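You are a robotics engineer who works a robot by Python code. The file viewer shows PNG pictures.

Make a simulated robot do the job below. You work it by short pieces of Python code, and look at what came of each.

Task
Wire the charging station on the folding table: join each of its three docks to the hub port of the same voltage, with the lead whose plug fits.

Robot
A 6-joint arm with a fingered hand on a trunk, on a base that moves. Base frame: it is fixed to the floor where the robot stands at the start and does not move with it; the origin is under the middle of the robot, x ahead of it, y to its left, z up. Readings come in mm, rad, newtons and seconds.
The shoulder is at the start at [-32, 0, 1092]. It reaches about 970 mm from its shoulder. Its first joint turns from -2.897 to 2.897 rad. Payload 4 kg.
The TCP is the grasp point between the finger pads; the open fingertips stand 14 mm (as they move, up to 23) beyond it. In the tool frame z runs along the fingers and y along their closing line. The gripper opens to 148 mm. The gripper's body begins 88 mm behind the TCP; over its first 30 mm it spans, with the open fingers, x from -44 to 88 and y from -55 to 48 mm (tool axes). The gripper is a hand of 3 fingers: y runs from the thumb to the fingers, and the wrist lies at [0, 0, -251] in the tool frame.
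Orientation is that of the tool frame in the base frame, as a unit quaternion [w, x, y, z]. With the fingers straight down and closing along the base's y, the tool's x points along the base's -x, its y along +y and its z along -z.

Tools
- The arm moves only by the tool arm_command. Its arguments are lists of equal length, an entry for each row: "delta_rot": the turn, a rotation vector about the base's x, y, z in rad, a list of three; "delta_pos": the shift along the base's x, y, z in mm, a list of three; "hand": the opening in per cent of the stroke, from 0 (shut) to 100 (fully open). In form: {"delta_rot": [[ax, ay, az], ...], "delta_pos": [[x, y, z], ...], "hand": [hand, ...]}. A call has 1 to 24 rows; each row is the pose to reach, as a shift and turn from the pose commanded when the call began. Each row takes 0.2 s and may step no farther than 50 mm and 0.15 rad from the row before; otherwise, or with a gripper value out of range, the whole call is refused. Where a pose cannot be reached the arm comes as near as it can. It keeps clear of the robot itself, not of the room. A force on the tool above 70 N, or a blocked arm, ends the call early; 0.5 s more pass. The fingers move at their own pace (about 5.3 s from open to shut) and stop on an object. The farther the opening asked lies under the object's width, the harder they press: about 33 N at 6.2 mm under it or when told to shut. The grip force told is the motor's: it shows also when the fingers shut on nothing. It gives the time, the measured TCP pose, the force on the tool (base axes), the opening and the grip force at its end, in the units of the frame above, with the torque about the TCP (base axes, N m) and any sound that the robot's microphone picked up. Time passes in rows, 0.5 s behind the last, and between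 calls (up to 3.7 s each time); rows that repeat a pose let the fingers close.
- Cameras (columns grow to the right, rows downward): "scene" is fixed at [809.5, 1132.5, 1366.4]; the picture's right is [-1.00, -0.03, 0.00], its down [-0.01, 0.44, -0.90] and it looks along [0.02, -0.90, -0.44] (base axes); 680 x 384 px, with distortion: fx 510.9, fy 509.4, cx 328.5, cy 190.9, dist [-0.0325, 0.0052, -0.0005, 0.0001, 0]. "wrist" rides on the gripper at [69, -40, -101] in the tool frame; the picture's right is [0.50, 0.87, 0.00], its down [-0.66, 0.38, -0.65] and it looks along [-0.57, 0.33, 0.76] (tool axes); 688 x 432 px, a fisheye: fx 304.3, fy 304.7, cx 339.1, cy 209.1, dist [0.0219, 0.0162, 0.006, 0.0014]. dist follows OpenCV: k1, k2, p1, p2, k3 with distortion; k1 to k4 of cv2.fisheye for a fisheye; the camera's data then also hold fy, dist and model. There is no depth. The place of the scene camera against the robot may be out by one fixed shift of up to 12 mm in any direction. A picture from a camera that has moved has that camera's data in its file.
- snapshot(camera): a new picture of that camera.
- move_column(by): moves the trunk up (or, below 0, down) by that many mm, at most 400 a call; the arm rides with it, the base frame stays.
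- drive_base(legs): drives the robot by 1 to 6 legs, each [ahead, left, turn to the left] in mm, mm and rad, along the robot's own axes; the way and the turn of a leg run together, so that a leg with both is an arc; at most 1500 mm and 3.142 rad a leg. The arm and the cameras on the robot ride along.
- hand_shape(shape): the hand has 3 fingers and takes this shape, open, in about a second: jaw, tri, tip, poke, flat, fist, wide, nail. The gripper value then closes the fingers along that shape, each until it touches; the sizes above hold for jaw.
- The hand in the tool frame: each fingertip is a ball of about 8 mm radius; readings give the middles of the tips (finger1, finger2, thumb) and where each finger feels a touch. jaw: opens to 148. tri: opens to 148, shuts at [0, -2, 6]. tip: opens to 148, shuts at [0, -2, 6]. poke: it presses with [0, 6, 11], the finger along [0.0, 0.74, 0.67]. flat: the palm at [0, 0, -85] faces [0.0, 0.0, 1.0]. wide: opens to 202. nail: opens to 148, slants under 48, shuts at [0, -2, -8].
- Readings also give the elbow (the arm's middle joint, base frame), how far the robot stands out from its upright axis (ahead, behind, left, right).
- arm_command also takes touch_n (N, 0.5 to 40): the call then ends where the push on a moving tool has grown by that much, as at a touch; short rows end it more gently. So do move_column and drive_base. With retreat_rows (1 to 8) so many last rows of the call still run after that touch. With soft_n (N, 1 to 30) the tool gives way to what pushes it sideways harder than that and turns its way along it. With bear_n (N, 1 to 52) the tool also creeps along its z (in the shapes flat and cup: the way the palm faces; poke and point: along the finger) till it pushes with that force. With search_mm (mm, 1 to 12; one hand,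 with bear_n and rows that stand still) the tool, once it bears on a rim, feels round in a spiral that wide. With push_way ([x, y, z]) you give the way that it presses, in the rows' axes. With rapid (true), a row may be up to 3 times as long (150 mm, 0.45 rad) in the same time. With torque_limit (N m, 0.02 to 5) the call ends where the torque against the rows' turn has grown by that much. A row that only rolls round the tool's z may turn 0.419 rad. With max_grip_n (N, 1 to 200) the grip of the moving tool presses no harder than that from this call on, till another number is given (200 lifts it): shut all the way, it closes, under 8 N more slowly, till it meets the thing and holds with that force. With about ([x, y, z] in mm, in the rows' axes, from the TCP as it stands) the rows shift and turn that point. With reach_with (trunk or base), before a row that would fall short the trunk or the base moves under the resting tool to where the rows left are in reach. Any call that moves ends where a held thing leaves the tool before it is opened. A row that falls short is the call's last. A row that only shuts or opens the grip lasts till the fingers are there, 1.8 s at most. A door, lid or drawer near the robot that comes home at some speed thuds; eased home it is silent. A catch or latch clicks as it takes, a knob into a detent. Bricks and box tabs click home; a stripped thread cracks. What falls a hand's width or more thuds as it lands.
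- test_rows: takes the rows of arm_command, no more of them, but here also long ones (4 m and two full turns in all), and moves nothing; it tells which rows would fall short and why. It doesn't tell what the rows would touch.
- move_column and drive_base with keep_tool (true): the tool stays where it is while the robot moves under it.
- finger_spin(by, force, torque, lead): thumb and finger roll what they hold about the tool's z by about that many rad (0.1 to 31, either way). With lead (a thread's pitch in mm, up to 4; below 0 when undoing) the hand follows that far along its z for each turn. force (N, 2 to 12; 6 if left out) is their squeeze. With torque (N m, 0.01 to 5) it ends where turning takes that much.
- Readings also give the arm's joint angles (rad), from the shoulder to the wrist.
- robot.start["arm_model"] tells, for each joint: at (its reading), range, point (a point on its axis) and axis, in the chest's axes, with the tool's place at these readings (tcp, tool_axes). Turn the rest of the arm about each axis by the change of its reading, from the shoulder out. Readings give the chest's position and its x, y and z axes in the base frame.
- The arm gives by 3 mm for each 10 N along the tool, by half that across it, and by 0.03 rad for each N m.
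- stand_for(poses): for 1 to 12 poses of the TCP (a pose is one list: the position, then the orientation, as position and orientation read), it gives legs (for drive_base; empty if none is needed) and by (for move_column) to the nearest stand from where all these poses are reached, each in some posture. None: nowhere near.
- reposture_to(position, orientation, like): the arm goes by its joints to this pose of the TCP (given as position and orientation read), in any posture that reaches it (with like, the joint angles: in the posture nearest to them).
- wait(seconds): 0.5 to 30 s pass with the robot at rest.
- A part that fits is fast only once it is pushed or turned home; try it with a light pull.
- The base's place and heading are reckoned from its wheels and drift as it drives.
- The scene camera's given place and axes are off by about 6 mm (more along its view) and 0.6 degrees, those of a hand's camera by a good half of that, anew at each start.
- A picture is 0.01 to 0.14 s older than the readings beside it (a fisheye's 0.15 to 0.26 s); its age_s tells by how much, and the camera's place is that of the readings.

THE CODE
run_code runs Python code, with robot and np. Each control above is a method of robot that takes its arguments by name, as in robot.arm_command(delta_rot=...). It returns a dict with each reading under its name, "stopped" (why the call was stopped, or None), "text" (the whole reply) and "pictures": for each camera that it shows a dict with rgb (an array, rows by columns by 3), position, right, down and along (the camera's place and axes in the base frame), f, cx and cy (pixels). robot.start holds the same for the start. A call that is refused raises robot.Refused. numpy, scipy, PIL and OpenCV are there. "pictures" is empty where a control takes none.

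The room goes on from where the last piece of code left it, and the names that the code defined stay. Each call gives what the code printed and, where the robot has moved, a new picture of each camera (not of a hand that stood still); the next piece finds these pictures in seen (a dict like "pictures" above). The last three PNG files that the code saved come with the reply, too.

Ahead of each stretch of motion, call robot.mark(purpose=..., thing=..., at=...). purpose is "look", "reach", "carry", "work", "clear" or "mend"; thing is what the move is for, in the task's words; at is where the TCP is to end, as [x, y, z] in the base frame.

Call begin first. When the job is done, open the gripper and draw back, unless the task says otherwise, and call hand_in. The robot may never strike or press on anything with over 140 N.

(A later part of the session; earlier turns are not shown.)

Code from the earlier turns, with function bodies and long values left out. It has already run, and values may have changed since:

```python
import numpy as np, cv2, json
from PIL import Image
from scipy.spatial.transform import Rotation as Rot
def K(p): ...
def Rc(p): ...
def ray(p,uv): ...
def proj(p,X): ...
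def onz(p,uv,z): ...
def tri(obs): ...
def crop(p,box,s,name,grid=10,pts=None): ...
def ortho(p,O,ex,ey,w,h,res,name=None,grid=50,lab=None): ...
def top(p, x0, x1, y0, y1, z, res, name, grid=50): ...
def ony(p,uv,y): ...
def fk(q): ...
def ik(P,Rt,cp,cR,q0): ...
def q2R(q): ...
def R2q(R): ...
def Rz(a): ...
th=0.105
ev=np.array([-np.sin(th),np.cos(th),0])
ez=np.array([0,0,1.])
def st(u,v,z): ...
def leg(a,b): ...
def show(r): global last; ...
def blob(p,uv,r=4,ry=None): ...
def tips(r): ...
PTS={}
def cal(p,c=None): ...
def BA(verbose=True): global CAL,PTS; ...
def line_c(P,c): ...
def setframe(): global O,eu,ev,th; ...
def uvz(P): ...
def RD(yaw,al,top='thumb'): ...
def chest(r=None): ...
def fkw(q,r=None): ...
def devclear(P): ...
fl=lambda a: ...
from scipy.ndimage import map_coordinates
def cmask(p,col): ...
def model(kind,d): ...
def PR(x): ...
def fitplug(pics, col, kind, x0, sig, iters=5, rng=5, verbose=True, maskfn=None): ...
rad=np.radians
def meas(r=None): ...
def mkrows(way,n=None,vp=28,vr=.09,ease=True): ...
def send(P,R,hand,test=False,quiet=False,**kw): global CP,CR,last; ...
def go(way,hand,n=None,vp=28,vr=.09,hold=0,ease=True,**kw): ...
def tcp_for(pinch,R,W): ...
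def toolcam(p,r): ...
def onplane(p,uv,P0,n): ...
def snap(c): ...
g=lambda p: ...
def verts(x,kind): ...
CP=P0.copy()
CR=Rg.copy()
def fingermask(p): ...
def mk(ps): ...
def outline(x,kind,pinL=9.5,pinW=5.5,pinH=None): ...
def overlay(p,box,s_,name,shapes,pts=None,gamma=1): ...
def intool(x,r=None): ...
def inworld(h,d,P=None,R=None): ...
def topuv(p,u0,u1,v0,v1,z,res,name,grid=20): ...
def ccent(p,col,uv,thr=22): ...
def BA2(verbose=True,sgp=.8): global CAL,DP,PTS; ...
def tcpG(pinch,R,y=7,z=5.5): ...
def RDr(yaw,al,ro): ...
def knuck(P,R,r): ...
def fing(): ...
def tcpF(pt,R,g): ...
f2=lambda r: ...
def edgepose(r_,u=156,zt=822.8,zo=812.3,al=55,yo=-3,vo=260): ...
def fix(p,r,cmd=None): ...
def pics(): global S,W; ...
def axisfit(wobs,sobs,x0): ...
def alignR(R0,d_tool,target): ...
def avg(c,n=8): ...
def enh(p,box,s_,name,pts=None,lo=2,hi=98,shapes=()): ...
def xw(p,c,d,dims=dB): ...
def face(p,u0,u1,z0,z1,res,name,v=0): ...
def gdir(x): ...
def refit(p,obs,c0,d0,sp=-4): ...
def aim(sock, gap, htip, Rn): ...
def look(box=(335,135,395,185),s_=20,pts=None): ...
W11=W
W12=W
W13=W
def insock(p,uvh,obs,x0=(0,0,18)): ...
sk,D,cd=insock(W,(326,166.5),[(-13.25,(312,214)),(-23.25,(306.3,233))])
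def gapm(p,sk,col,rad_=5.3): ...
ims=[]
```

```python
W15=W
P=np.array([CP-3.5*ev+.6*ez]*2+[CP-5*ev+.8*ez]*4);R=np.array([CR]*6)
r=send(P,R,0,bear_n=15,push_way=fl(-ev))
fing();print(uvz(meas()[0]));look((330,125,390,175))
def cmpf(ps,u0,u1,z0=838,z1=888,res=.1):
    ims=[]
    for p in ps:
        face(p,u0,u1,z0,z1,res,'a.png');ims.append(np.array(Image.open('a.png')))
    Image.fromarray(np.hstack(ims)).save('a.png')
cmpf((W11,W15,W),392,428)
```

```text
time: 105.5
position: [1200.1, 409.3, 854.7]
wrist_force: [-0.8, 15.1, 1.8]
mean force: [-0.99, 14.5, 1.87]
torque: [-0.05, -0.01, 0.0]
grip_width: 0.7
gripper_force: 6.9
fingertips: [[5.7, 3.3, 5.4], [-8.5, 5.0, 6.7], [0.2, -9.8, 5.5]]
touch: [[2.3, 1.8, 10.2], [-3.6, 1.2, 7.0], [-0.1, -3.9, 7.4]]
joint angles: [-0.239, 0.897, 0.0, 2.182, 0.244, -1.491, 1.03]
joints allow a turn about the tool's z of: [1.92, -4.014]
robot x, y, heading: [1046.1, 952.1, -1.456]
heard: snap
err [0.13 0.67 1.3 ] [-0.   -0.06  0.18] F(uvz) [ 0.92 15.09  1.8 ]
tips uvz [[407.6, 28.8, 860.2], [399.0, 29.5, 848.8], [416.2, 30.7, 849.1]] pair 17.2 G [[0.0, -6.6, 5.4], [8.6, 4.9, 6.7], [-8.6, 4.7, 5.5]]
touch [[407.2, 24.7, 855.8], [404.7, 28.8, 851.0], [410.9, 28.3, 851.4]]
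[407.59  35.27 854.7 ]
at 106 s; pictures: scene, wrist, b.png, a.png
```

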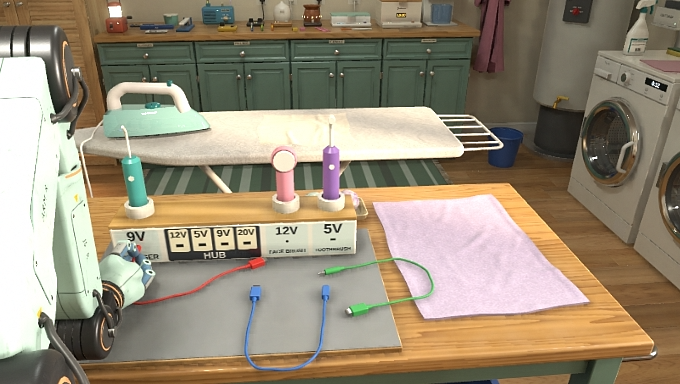

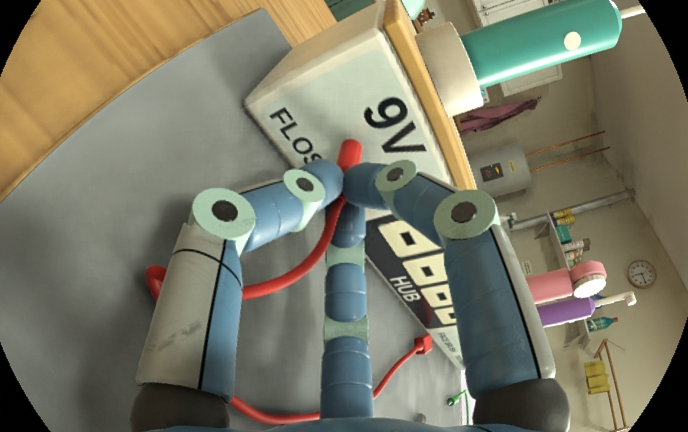

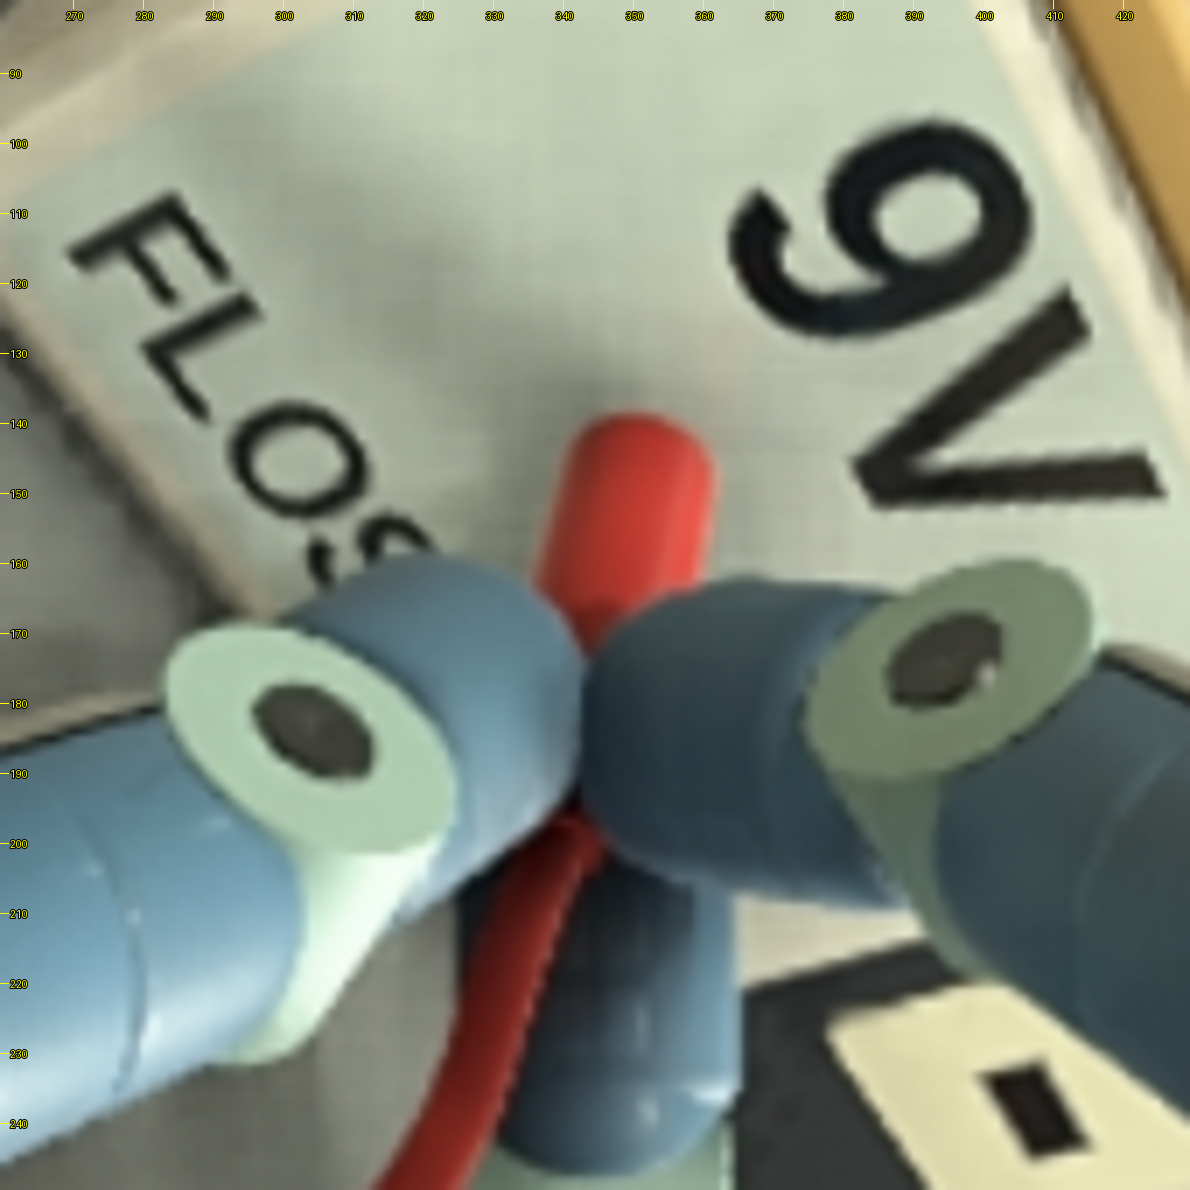

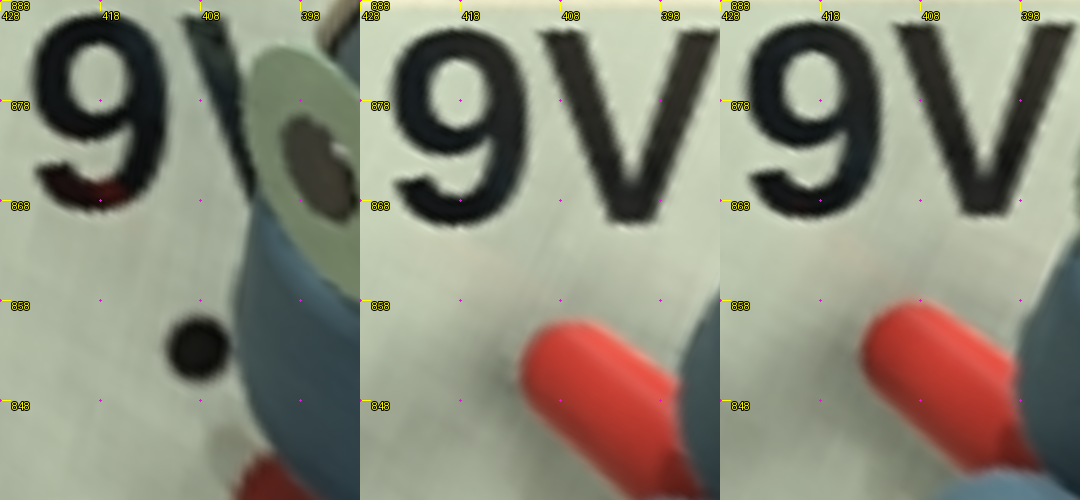

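```python
robot.mark(purpose='work',thing='light pull on the red round plug in the 9V flosser dock',at=fl(CP+3*ev))
r=go([(CP+6.5*ev-.5*ez,CR)],0,n=3,hold=2)
fing();print(uvz(meas()[0]));W16=W;look();cmpf((W16,W),392,428)
S['rgb']=avg('scene')['rgb'];crop(S,(225,240,295,310),15,'b.png');crop(W,(385,315,455,385),15,'c.png')
```

```text
time: 106.6
position: [1198.8, 410.4, 854.3]
wrist_force: [0.7, 3.2, 0.4]
mean force: [-0.17, 2.92, 0.93]
torque: [0.01, -0.04, -0.01]
grip_width: 0.5
gripper_force: 6.9
fingertips: [[5.7, 3.3, 5.4], [-8.5, 5.0, 6.7], [0.2, -9.8, 5.5]]
touch: [[2.8, 1.9, 8.8], [-4.1, 1.2, 6.7], [-1.0, -3.8, 7.3]]
joint angles: [-0.241, 0.897, 0.0, 2.187, 0.246, -1.497, 1.031]
joints allow a turn about the tool's z of: [1.92, -4.014]
robot x, y, heading: [1046.1, 952.0, -1.456]
err [-0.56 -5.36  0.1 ] [-0.08  0.04 -0.04] F(uvz) [1.06 3.1  0.4 ]
tips uvz [[406.4, 30.0, 859.8], [397.8, 30.8, 848.4], [415.0, 31.9, 848.7]] pair 17.2 G [[0.0, -6.6, 5.4], [8.6, 4.9, 6.7], [-8.6, 4.7, 5.5]]
touch [[406.2, 27.3, 856.1], [403.3, 30.4, 850.2], [409.2, 29.8, 850.3]]
[406.42  36.51 854.3 ]
at 107 s; pictures: scene, wrist, a.png, b.png, c.png
```

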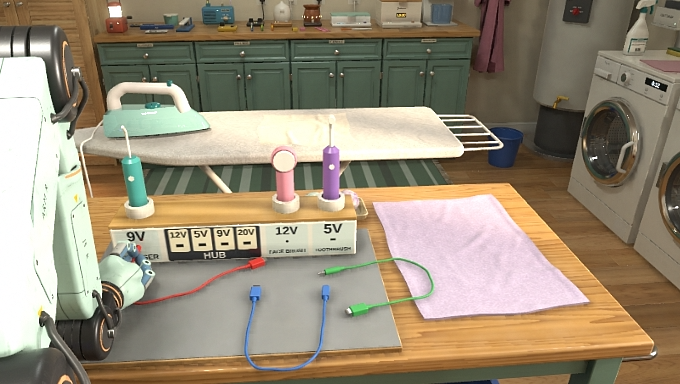

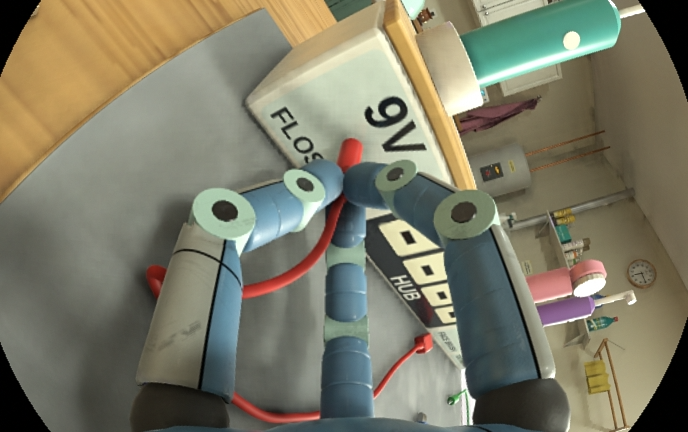

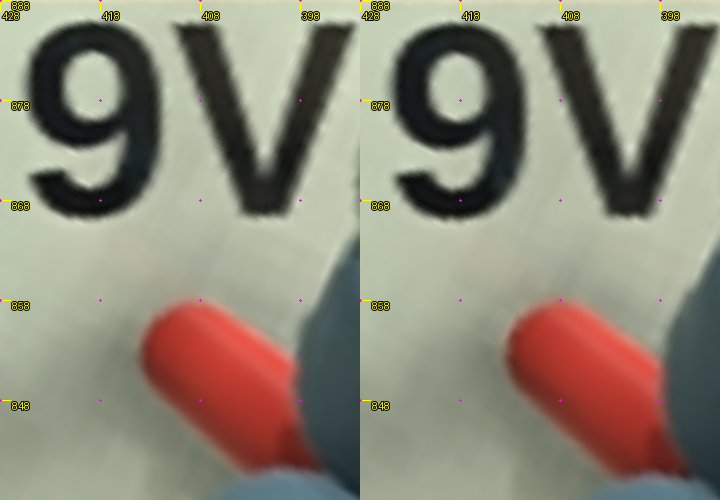

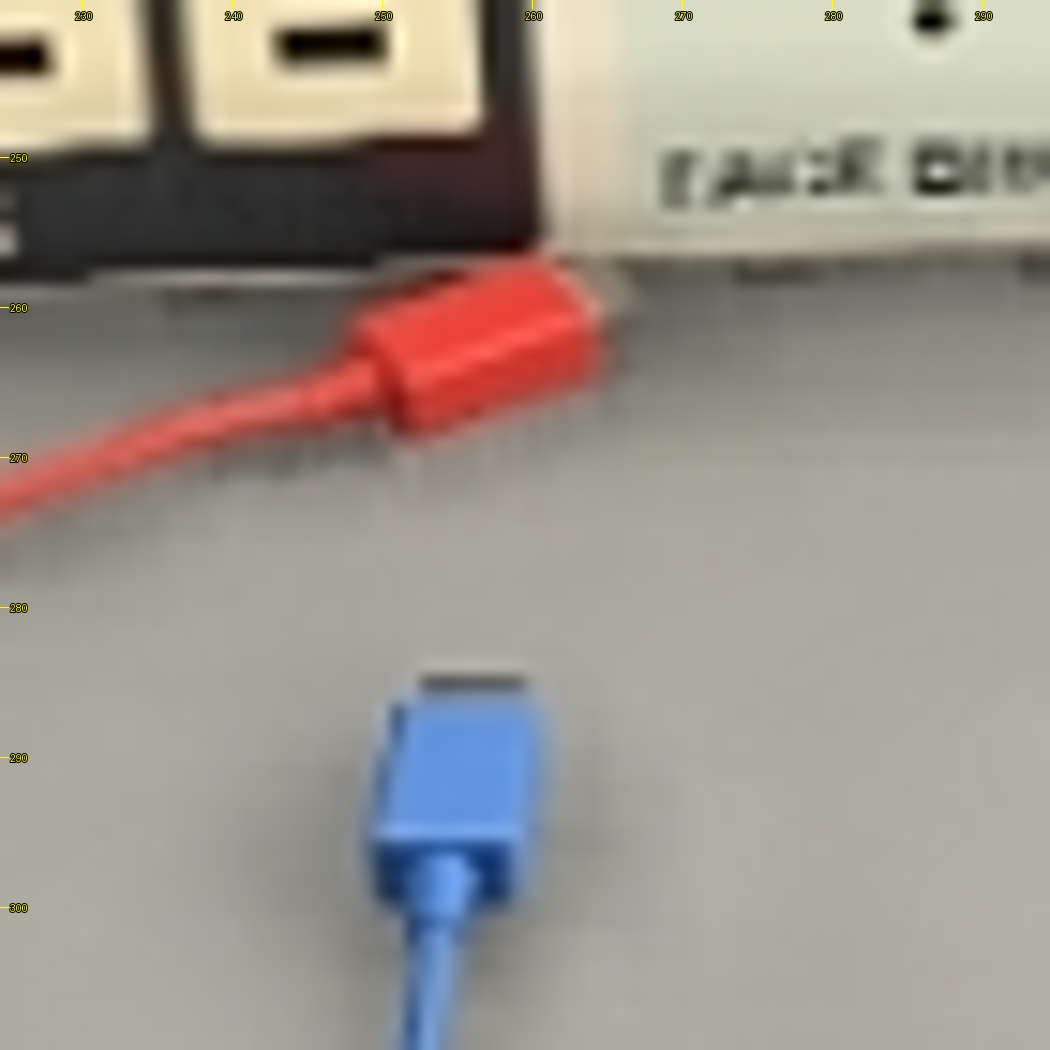

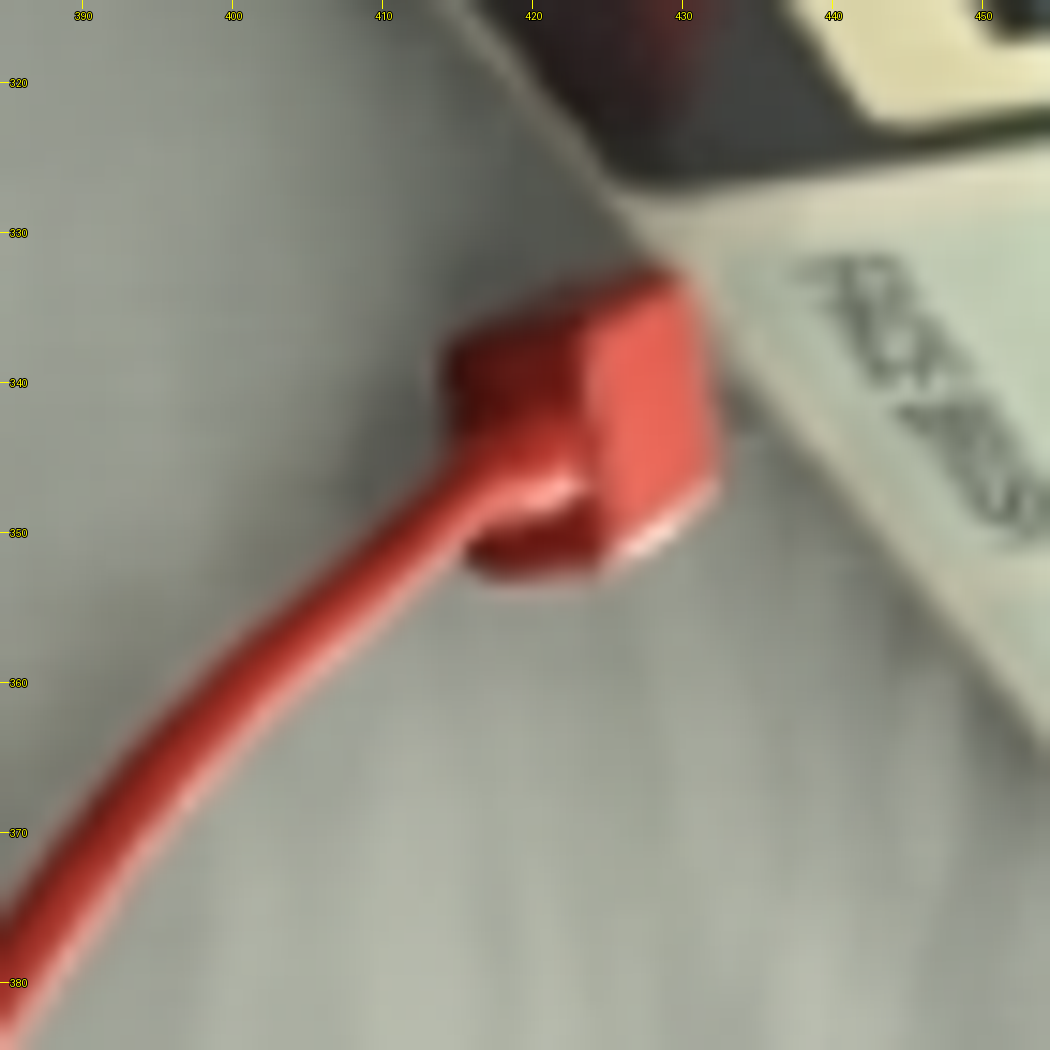

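```python
r=go([(CP+3.7*ev,CR)],0,n=2,hold=2)
fing();print(uvz(meas()[0]));look();cmpf((W16,W),392,428)
S['rgb']=avg('scene')['rgb']
c=onz(cal(S),(256.5,262.5),818.3);print(uvz(c))
xa=fitplug([S,W],'r','box',[*c,th+np.pi+rad(28),0,0,27,16,10],[5,5,.7,.3,.02,.02,.7,.5,.4],rng=4)
print(uvz(xa[:3]),np.degrees(xa[3]-th-np.pi))
overlay(S,(235,245,285,285),16,'b.png',outline(xa,'box',9,12,4.5));overlay(W,(400,320,450,365),16,'c.png',outline(xa,'box',9,12,4.5))
```

```text
time: 107.7
position: [1199.7, 411.9, 853.7]
wrist_force: [0.8, -2.5, 0.3]
mean force: [0.18, -3.11, 0.85]
torque: [-0.02, -0.03, 0.0]
grip_width: 0.1
gripper_force: 6.8
fingertips: [[7.4, 4.0, 5.7], [-8.5, 5.0, 6.7], [0.7, -8.8, 6.7]]
touch: [[1.9, 2.5, 8.3], [-2.8, 0.9, 7.0], [-0.7, -3.5, 6.6]]
joint angles: [-0.243, 0.897, 0.0, 2.192, 0.248, -1.504, 1.033]
joints allow a turn about the tool's z of: [1.92, -4.014]
robot x, y, heading: [1046.1, 952.1, -1.456]
err [ 0.76 -7.53 -0.5 ] [-0.18 -0.02 -0.2 ] F(uvz) [ 0.51 -2.57  0.3 ]
tips uvz [[407.7, 30.8, 861.0], [398.9, 32.2, 847.8], [415.4, 31.9, 848.8]] pair 16.6 G [[-0.2, -8.4, 5.7], [8.6, 4.9, 6.7], [-8.0, 3.8, 6.7]]
touch [[406.2, 29.2, 855.1], [405.3, 31.4, 850.5], [410.1, 31.8, 850.2]]
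[407.49  37.9  853.7 ]
[188.57  16.54 818.3 ]
r box [984.45 365.65 818.36] ypr [214.35  -0.04   0.14] dims [26.83 15.55  9.94] n [15, 23] rms 0.70 sd [0.85 0.53 0.24] [1.36 0.88 1.06]
[188.38  16.33 818.36] 27.842077449340362
at 108 s; pictures: scene, wrist, a.png, b.png, c.png
```

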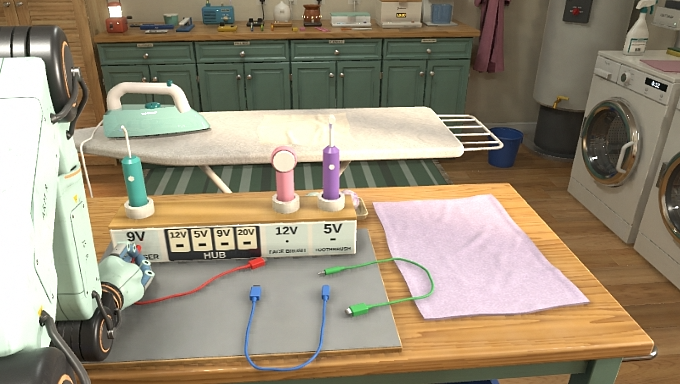

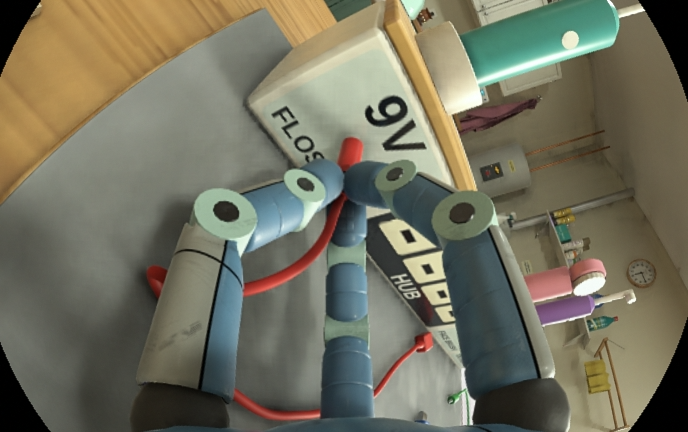

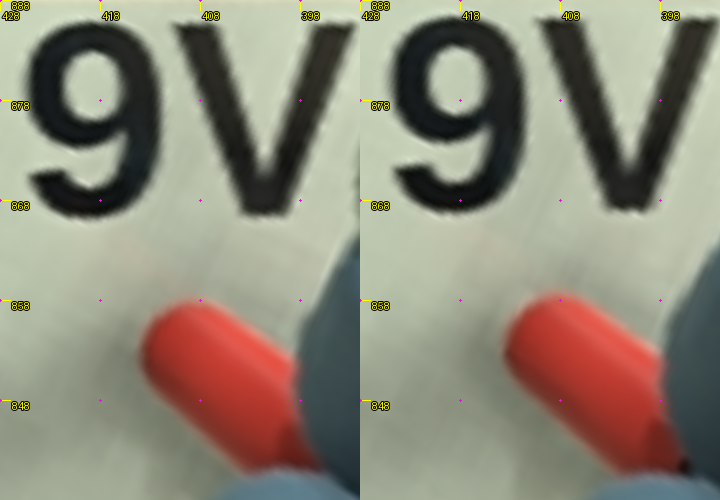

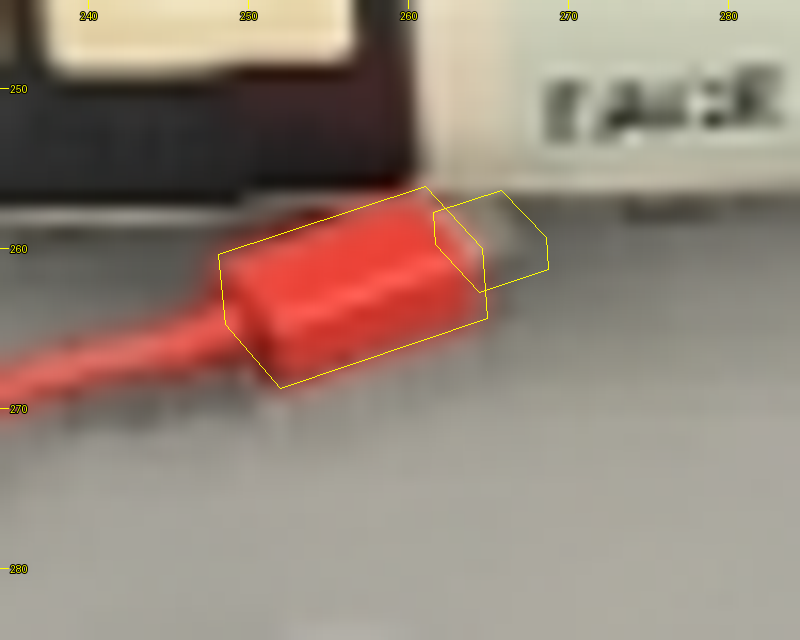

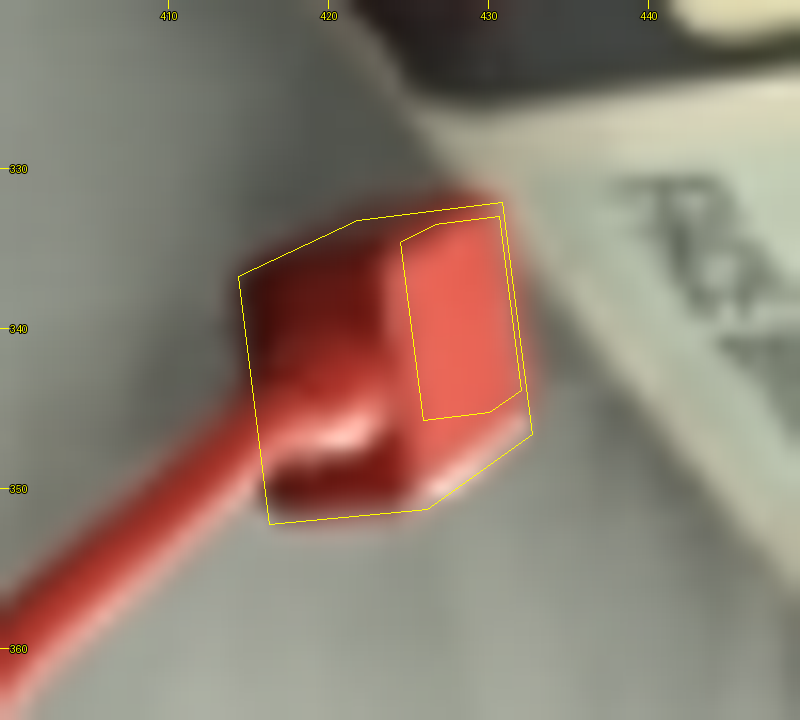

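```python
PLUGGED=[407.5]
def spheres(P,R,w):
    r=w/2+8;K=knuck(P,R,r);L=[]
    for i,n in enumerate(('f1','f2','th')):
        for j,rr in enumerate((8,9.5,11,14)): L.append((n+'_%d'%j,K[i,j],rr))
        L.append((n+'_m',(K[i,1]+K[i,2])/2,9.5));L.append((n+'_p',(K[i,2]+K[i,3])/2,12))
    L+= [('cam',P+R@[69,-40,-108],24),('palm',P+R@[0,0,-115],47),('wrist',P+R@[0,0,-251],62),('neck',P+R@[0,0,-180],42)]
    return L
def clr(P,R,w,top=4):
    out=[]
    for n,c,rr in spheres(P,R,w):
        u,v,z=uvz(c)
        out.append((np.linalg.norm([max(0,-3-u,u-453),max(0,v),max(0,z-901)])-rr,n,'station'))
        for du,zt,r_ in((43,1095,15),(129,1035,28),(405,1088,15),(43,922,24),(129,922,24),(405,922,24)): out.append((np.hypot(max(0,np.hypot(u-du,v+42)-r_),max(0,z-zt))-rr,n,'dev%d'%du))
        if not n.endswith('_0'): out.append((z-813.3-rr,n,'mat'))
        for pu in PLUGGED: out.append((np.linalg.norm([max(0,abs(u-pu)-3),max(0,v-36),z-853.3])-5.3-rr,n,'plug%d'%pu))
    out.sort();return [(round(a,1),b,c) for a,b,c in out[:top]]
def RP(psi,al,ro=0): return RDr(th+np.pi+rad(psi),al,ro)
def gth(w): r=w/2+8;return [-.866*r,.5*r,6.3]
def gpair(w): r=w/2+8;return [0,.5*r,6.3]
def chk(P,R,H,every=1):
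    H=[H]*len(P) if np.isscalar(H) else H;q=np.array(last['joint angles'] if 'joint angles' in last else last['joint_angles'])
    for i,(p,r_,h) in enumerate(zip(P,R,H)):
        q,e=ik(p,r_,*chest(),q)
        if i%every==0 or i==len(P)-1: print(i,uvz(p).round(0),q.round(2),round(e,1),clr(p,r_,h,2))
CP=st(406.9,39.2,854.2)
R1=RP(48,52);P1=tcpF(st(212,14,841),R1,gth(26))
way=[(st(407,41,856),CR),(st(406,46,880),RP(88,76)),(st(340,55,885),RP(75,66)),(st(240,38,868),RP(55,55)),(P1,R1)]
P,R=mkrows(way,n=16);H=[26]*len(P)
chk(P,R,H);print(clr(tcpF(st(212,12,822.5),R1,gth(26)),R1,26,8))
```

```text
0 [407.  42. 865.] [-0.25  0.85  0.    2.22  0.27 -1.47  1.03] 0.0 [(np.float64(1.1), 'th_0', 'plug407'), (np.float64(3.1), 'f2_0', 'plug407')]
1 [404.  45. 875.] [-0.26  0.79 -0.    2.25  0.3  -1.4   1.02] 0.0 [(np.float64(2.6), 'th_0', 'plug407'), (np.float64(9.0), 'f2_0', 'plug407')]
2 [395.  47. 880.] [-0.26  0.75  0.    2.27  0.34 -1.34  1.02] 0.0 [(np.float64(3.6), 'th_0', 'plug407'), (np.float64(18.9), 'th_1', 'plug407')]
3 [383.  49. 882.] [-0.26  0.72 -0.    2.28  0.38 -1.29  1.02] 0.0 [(np.float64(5.9), 'th_0', 'plug407'), (np.float64(18.6), 'th_1', 'plug407')]
4 [368.  51. 883.] [-0.25  0.69 -0.    2.28  0.42 -1.23  1.01] 0.0 [(np.float64(14.5), 'th_0', 'plug407'), (np.float64(21.2), 'th_1', 'plug407')]
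5 [352.  53. 884.] [-0.23  0.66 -0.    2.28  0.47 -1.16  0.99] 0.0 [(np.float64(27.7), 'th_0', 'plug407'), (np.float64(28.1), 'th_1', 'plug407')]
6 [336.  53. 883.] [-0.22  0.64 -0.    2.28  0.52 -1.1   0.97] 0.0 [(np.float64(31.7), 'f1_0', 'station'), (np.float64(37.8), 'th_1', 'plug407')]
7 [318.  51. 881.] [-0.2   0.62  0.    2.25  0.58 -1.04  0.96] 0.0 [(np.float64(29.4), 'f1_0', 'station'), (np.float64(36.5), 'th_0', 'station')]
8 [300.  48. 878.] [-0.18  0.62  0.    2.23  0.64 -0.97  0.94] 0.0 [(np.float64(26.2), 'f1_0', 'station'), (np.float64(32.8), 'th_0', 'station')]
9 [282.  45. 875.] [-0.15  0.61 -0.    2.2   0.7  -0.91  0.9 ] 0.0 [(np.float64(23.1), 'f1_0', 'station'), (np.float64(29.1), 'th_0', 'station')]
10 [265.  42. 872.] [-0.13  0.61  0.    2.16  0.76 -0.86  0.86] 0.0 [(np.float64(20.3), 'f1_0', 'station'), (np.float64(25.7), 'th_0', 'station')]
11 [249.  39. 869.] [-0.11  0.61 -0.    2.12  0.83 -0.81  0.82] 0.0 [(np.float64(17.4), 'f1_0', 'station'), (np.float64(22.2), 'th_0', 'station')]
12 [234.  36. 866.] [-0.08  0.62 -0.    2.09  0.89 -0.77  0.77] 0.0 [(np.float64(14.1), 'f1_0', 'station'), (np.float64(18.2), 'th_0', 'station')]
13 [220.  32. 861.] [-0.06  0.63 -0.    2.05  0.94 -0.74  0.74] 0.0 [(np.float64(10.3), 'f1_0', 'station'), (np.float64(13.7), 'th_0', 'station')]
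14 [208.  28. 857.] [-0.04  0.65 -0.    2.02  0.98 -0.72  0.71] 0.0 [(np.float64(6.9), 'f1_0', 'station'), (np.float64(9.6), 'th_0', 'station')]
15 [197.  25. 853.] [-0.03  0.66  0.    1.99  1.02 -0.7   0.68] 0.0 [(np.float64(3.9), 'f1_0', 'station'), (np.float64(6.2), 'th_0', 'station')]
[(np.float64(1.9), 'f1_0', 'station'), (np.float64(4.2), 'th_0', 'station'), (np.float64(7.8), 'f1_1', 'station'), (np.float64(8.5), 'f2_1', 'mat'), (np.float64(8.5), 'th_1', 'mat'), (np.float64(11.1), 'th_1', 'station'), (np.float64(11.1), 'f1_m', 'station'), (np.float64(12.8), 'f2_m', 'mat')]
at 108 s; pictures: none, as the robot has not moved
```

```python
def clr(P,R,w,top=4,_c=clr): return [(float(a),b,c) for a,b,c in _c(P,R,w,top)]
R1=RP(48,56);P1=tcpF(st(214,15,838),R1,gth(26))
robot.mark(purpose='clear',thing='red lead round plug in the 9V flosser dock',at=fl(st(406,47,892)))
Pc=CP.copy();Rc0=CR.copy()
P,R=mkrows([(st(407,42,862),CR),(st(405,47,892),RP(88,76)),(st(340,55,892),RP(75,68)),(st(245,42,868),RP(55,58)),(P1,R1)],n=17)
P=np.vstack([Pc,Pc+ev+2*ez,P]);R=np.concatenate([[Rc0,Rc0],R])
r=send(P[:5],R[:5],26)
robot.mark(purpose='reach',thing='red lead USB plug',at=fl(P1))
r=send(P[5:],R[5:],26);fing()
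pics();W['rgb']=avg('wrist')['rgb'];S['rgb']=avg('scene')['rgb']
xa=fitplug([S,W],'r','box',xa,[5,5,.7,.3,.02,.02,.7,.5,.4],rng=6,maskfn=mk([S,W]));print(uvz(xa[:3]),np.degrees(xa[3]-th-np.pi))
overlay(W,(240,90,420,270),6,'a.png',outline(xa,'box',9,12,4.5))
```

```text
time: 109.8
position: [1193.7, 421.6, 885.9]
wrist_force: [-0.7, -0.1, 0.3]
torque: [-0.01, 0.01, 0.01]
grip_width: 26.6
gripper_force: 0.0
fingertips: [[19.2, 11.5, 4.9], [-19.0, 10.3, 6.3], [-0.1, -20.4, 6.1]]
joint angles: [-0.258, 0.754, 0.0, 2.274, 0.295, -1.381, 1.021]
joints allow a turn about the tool's z of: [1.92, -4.014]
robot x, y, heading: [1046.1, 952.1, -1.456]
err [ 0.37  1.59 -1.82] [-0.17 -0.16  0.28] F(uvz) [-0.71 -0.02  0.3 ]
time: 113.1
position: [993.5, 375.5, 849.0]
wrist_force: [0.0, 0.1, 0.4]
torque: [0.03, -0.01, 0.03]
grip_width: 26.6
gripper_force: 0.0
fingertips: [[19.2, 11.5, 4.9], [-19.0, 10.3, 6.3], [-0.1, -20.4, 6.1]]
joint angles: [-0.045, 0.693, 0.0, 2.009, 0.958, -0.803, 0.766]
joints allow a turn about the tool's z of: [2.094, -3.665]
robot x, y, heading: [1046.1, 952.1, -1.456]
err [-1.37 -1.76 -1.23] [-0.23  0.02  0.04] F(uvz) [0.01 0.1  0.4 ]
tips uvz [[187.2, 13.1, 864.9], [185.5, 38.2, 836.1], [212.0, 13.8, 837.1]] pair 36.1 G [[0.4, -22.4, 4.9], [18.4, 11.3, 6.3], [-17.6, 10.3, 6.1]]
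r box [982.52 365.19 817.96] ypr [218.81   2.2    1.79] dims [26.59 14.18  9.96] n [3, 43] rms 0.89 sd [0.58 0.14 0.56] [1.03 1.86 1.39]
[186.42  16.09 817.96] 32.30930429082658
at 113 s; pictures: scene, wrist, a.png
```

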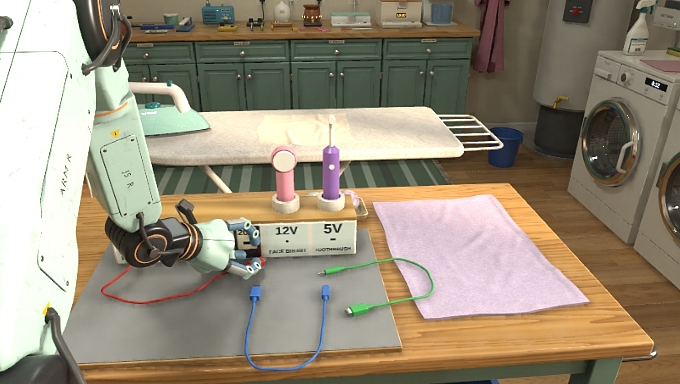

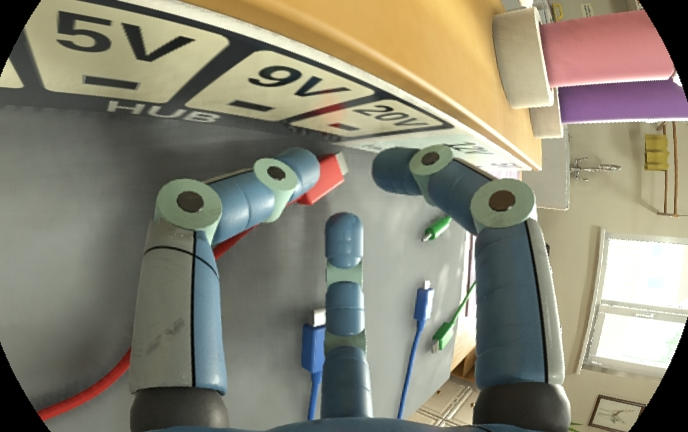

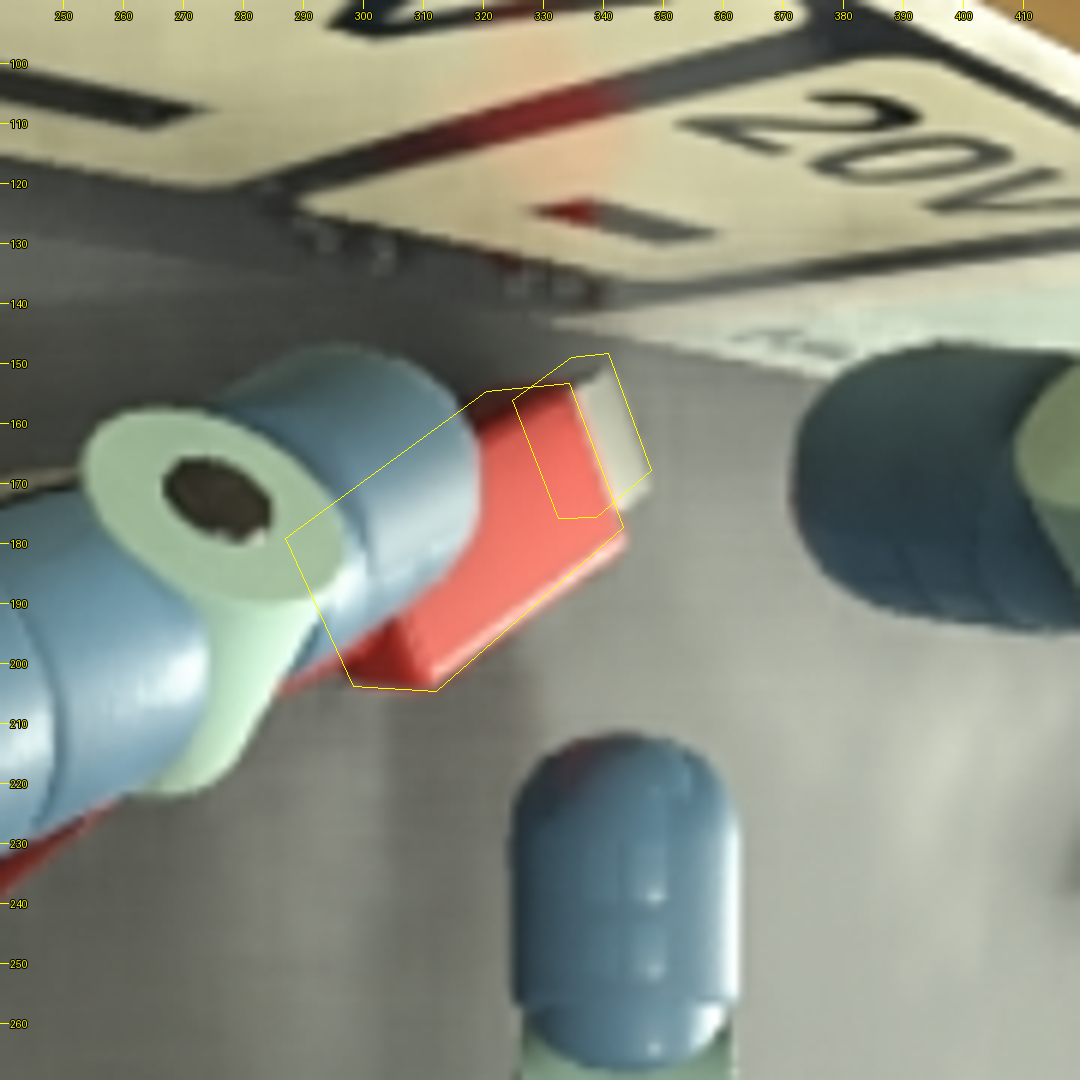

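```python
print(W['P']-CP,np.degrees(Rot.from_matrix(W['R']@CR.T).as_rotvec()))
for n,uv,z in (('fl',(334.5,153.7),823.3),('fr',(344,180),823.3),('rr',(311.5,204),823.3),('rrb',(298.5,199),813.3),('sl',(341,150),820.5),('sr',(348,171),820.5)): print(n,uvz(onz(cal(W),uv,z)))
topuv(W,150,250,-10,70,823.3,.1,'a.png',10)
crop(S,(90,200,290,320),6,'b.png')
```

```text
[-1.1  -0.63 -1.17] [-0.19  0.02  0.08]
fl [179.26   3.31 823.3 ]
fr [171.84  16.44 823.3 ]
rr [194.11  28.87 823.3 ]
rrb [194.14  26.7  813.3 ]
sl [171.6    0.23 820.5 ]
sr [165.78  11.15 820.5 ]
at 113 s; pictures: a.png, b.png
```

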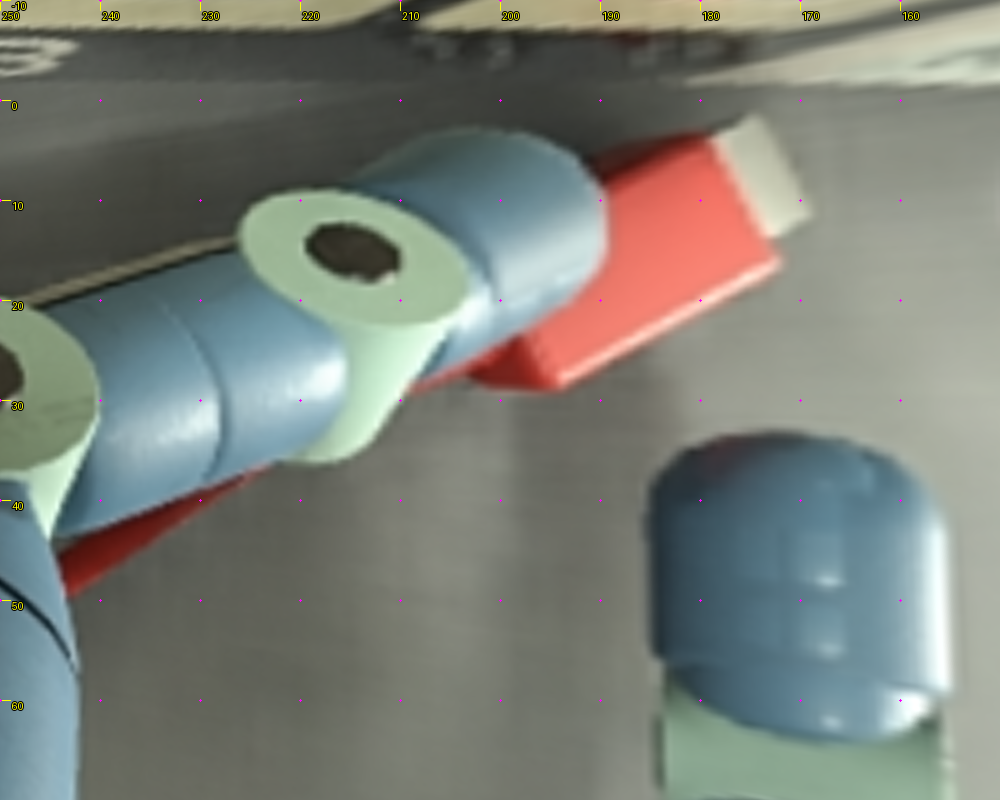

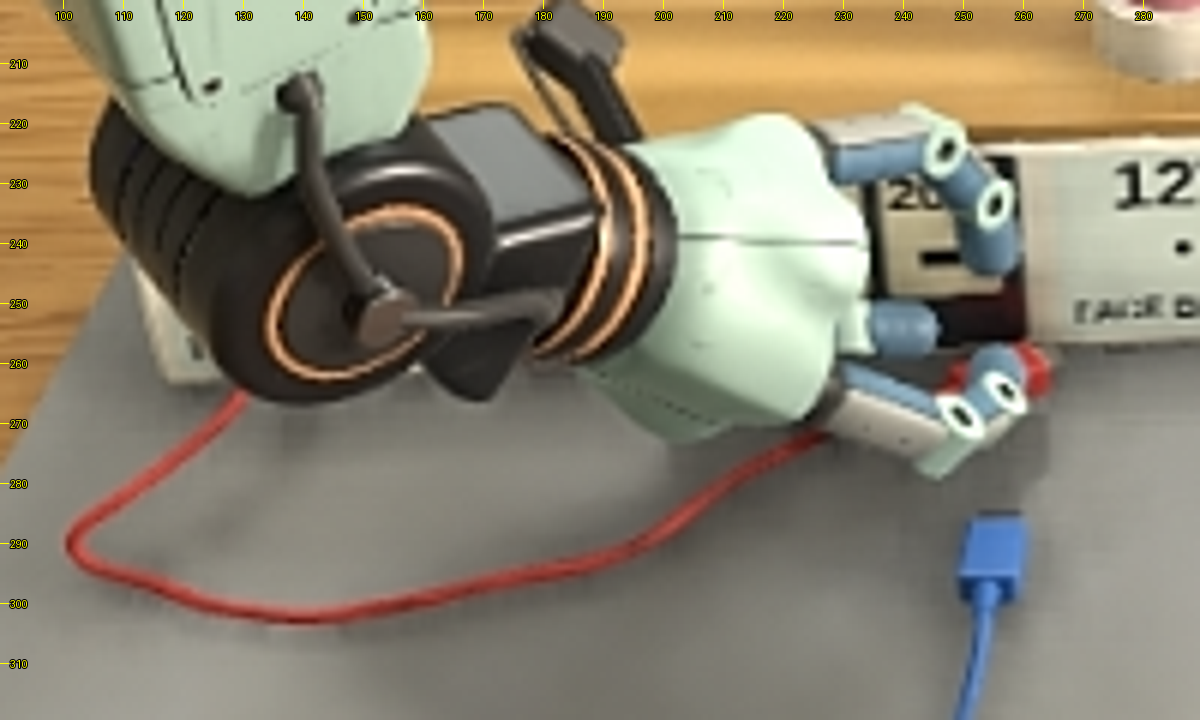

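```python
CP=CP+np.array([-.9,-.6,-.9])
def arc(a,R_=42.5,z=823.6): return st(171.6+R_*np.cos(rad(a)),R_*np.sin(rad(a)),z)
way=[(tcpF(arc(a),RP(ps,al),gth(26)),RP(ps,al)) for a,ps,al in((17.5,48,56),(32,52,55),(46,57,53),(62,63,51))]
robot.mark(purpose='work',thing='swing the red lead USB plug away from the station face',at=fl(way[-1][0]))
P,R=mkrows(way[:1],n=4);c0=CP,CR;CP,CR=way[0];P2,R2=mkrows(way[1:],n=8);CP,CR=c0
P=np.vstack([P,P2]);R=np.concatenate([R,R2]);chk(P,R,26,3)
r=send(P,R,26,touch_n=6);fing()
pics();W['rgb']=avg('wrist')['rgb'];print(W['P']-CP);topuv(W,140,240,-10,80,823.3,.1,'a.png',10)
```

```text
0 [199.  26. 847.] [-0.04  0.7  -0.    2.    0.96 -0.8   0.76] 0.0 [(5.4, 'f1_0', 'station'), (6.3, 'th_0', 'station')]
3 [198.  24. 836.] [-0.04  0.73 -0.    1.99  0.94 -0.81  0.78] 0.0 [(4.0, 'f1_0', 'station'), (5.0, 'th_0', 'station')]
6 [191.  34. 836.] [ 0.01  0.7  -0.    2.06  0.76 -0.77  0.86] 0.0 [(8.7, 'th_1', 'mat'), (8.7, 'f2_1', 'mat')]
9 [180.  42. 836.] [ 0.09  0.66 -0.    2.11  0.52 -0.71  0.93] 0.0 [(9.5, 'th_1', 'mat'), (9.6, 'f2_1', 'mat')]
11 [175.  44. 836.] [ 0.13  0.65 -0.    2.12  0.4  -0.69  0.97] 0.0 [(9.9, 'f2_1', 'mat'), (9.9, 'th_1', 'mat')]
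time: 115.9
position: [968.4, 392.8, 835.1]
wrist_force: [0.7, -1.2, 0.5]
torque: [0.01, -0.01, -0.01]
grip_width: 28.8
gripper_force: 0.1
fingertips: [[19.2, 11.5, 4.9], [-19.0, 10.3, 6.3], [0.4, -21.0, 4.8]]
touch: [-, -, [-7.0, -19.0, 7.4]]
joint angles: [0.131, 0.649, 0.0, 2.128, 0.407, -0.686, 0.967]
joints allow a turn about the tool's z of: [1.92, -3.84]
robot x, y, heading: [1046.1, 952.1, -1.456]
err [ 0.84  0.97 -0.62] [ 0.11 -0.14 -0.21] F(uvz) [ 0.56 -1.27  0.5 ]
tips uvz [[167.0, 29.4, 849.4], [160.2, 55.5, 822.3], [193.1, 39.1, 824.2]] pair 36.9 G [[0.4, -22.4, 4.9], [18.4, 11.3, 6.3], [-18.4, 10.2, 4.8]]
touch [None, None, [188.9, 42.8, 818.4]]
[ 0.21  1.11 -0.87]
at 116 s; pictures: scene, wrist, a.png
```

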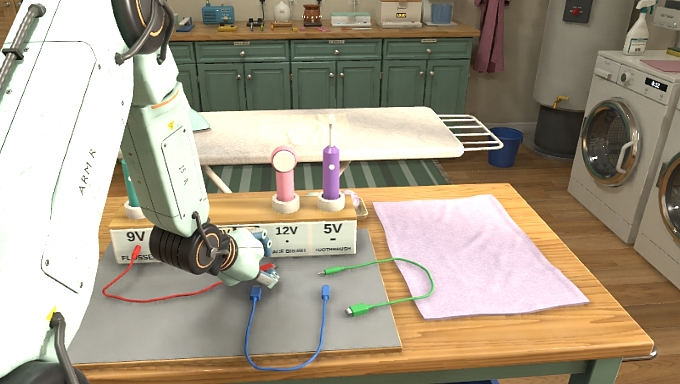

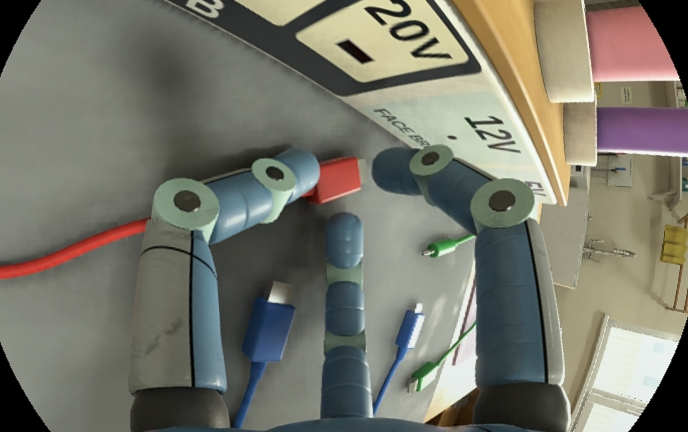

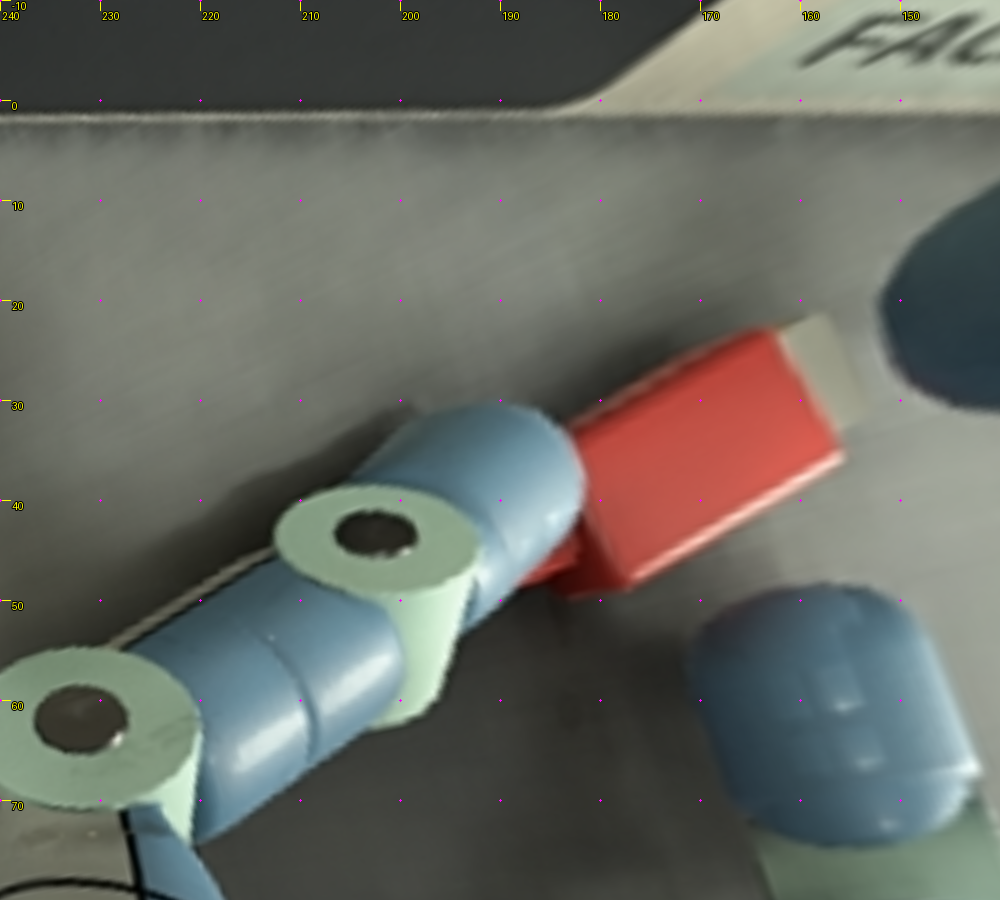

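```python
def corners(c):
    c=np.array(c,float);ctr=c.mean(0);a=(c[0]+c[1]-c[2]-c[3])/2;return ctr,np.degrees(np.arctan2(-a[1],-a[0])),np.linalg.norm(a)
ctr,ps,L_=corners([(163,22.8),(155.5,35.8),(177,49),(184.7,36)]);print(ctr,ps,L_)
def pinchpose(ctr,ps,al,back,z,w,ph=None):
    R=RP(ps if ph is None else ph,al);return tcpF(st(ctr[0]+back*np.cos(rad(ps)),ctr[1]+back*np.sin(rad(ps)),z),R,gpair(w)),R
for al in (42,46,50): print(al,clr(*pinchpose(ctr,ps,al,7,822,26),26,7))
Pp,Rp=pinchpose(ctr,ps,46,7,825.5,26)
Rm=RP(50,49);Pm=tcpF(st(193,30,826),Rm,gth(26))
P,R=mkrows([(Pm,Rm),(Pp,Rp)],n=8);chk(P,R,26,2)
for p,r_ in zip(P,R): print([uvz(k[0]).round(1) for k in knuck(p,r_,21)[1:]])
```

```text
[170.05  35.9 ] 31.42956561483853 25.31402773167478
42 [(11.1, 'f2_1', 'mat'), (11.1, 'th_1', 'mat'), (13.5, 'th_2', 'station'), (15.6, 'cam', 'station'), (15.7, 'th_m', 'station'), (16.1, 'th_0', 'station'), (16.4, 'th_1', 'station')]
46 [(9.9, 'f2_1', 'mat'), (9.9, 'th_1', 'mat'), (12.9, 'cam', 'station'), (14.3, 'th_2', 'station'), (15.7, 'f2_m', 'mat'), (15.7, 'th_m', 'mat'), (16.1, 'th_0', 'station')]
50 [(8.6, 'f2_1', 'mat'), (8.6, 'th_1', 'mat'), (10.3, 'cam', 'station'), (13.5, 'f2_m', 'mat'), (13.5, 'th_m', 'mat'), (15.1, 'th_2', 'station'), (16.2, 'th_0', 'station')]
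0 [175.  43. 836.] [ 0.11  0.65  0.    2.11  0.5  -0.67  0.93] 0.0 [(10.5, 'f2_1', 'mat'), (10.6, 'th_1', 'mat')]
2 [177.  41. 838.] [ 0.06  0.65 -0.    2.05  0.8  -0.64  0.79] 0.0 [(12.3, 'f2_1', 'mat'), (12.3, 'th_1', 'mat')]
4 [176.  39. 838.] [ 0.01  0.67 -0.    1.96  1.15 -0.63  0.61] 0.0 [(13.1, 'f2_1', 'mat'), (13.2, 'th_1', 'mat')]
6 [174.  38. 838.] [-0.01  0.69 -0.    1.88  1.43 -0.66  0.46] 0.0 [(13.3, 'f2_1', 'mat'), (13.4, 'th_1', 'mat')]
7 [174.  38. 837.] [-0.02  0.7   0.    1.85  1.51 -0.68  0.42] 0.0 [(13.4, 'f2_1', 'mat'), (13.4, 'th_1', 'mat')]
[array([160.5,  54.1, 824.3]), array([192.1,  36.1, 824.3])]
[array([162.2,  53.9, 825. ]), array([192.5,  33.9, 825. ])]
[array([164. ,  53.8, 825.7]), array([192.7,  31.5, 825.7])]
[array([165.2,  54. , 826. ]), array([191.9,  29.3, 826. ])]
[array([165.8,  54.4, 826. ]), array([190.3,  27.6, 826. ])]
[array([166.1,  54.8, 825.8]), array([188.5,  26.1, 825.9])]
[array([166.5,  55.1, 825.8]), array([186.9,  25. , 825.8])]
[array([166.7,  55.2, 825.7]), array([185.7,  24.1, 825.7])]
at 116 s; pictures: none, as the robot has not moved
```

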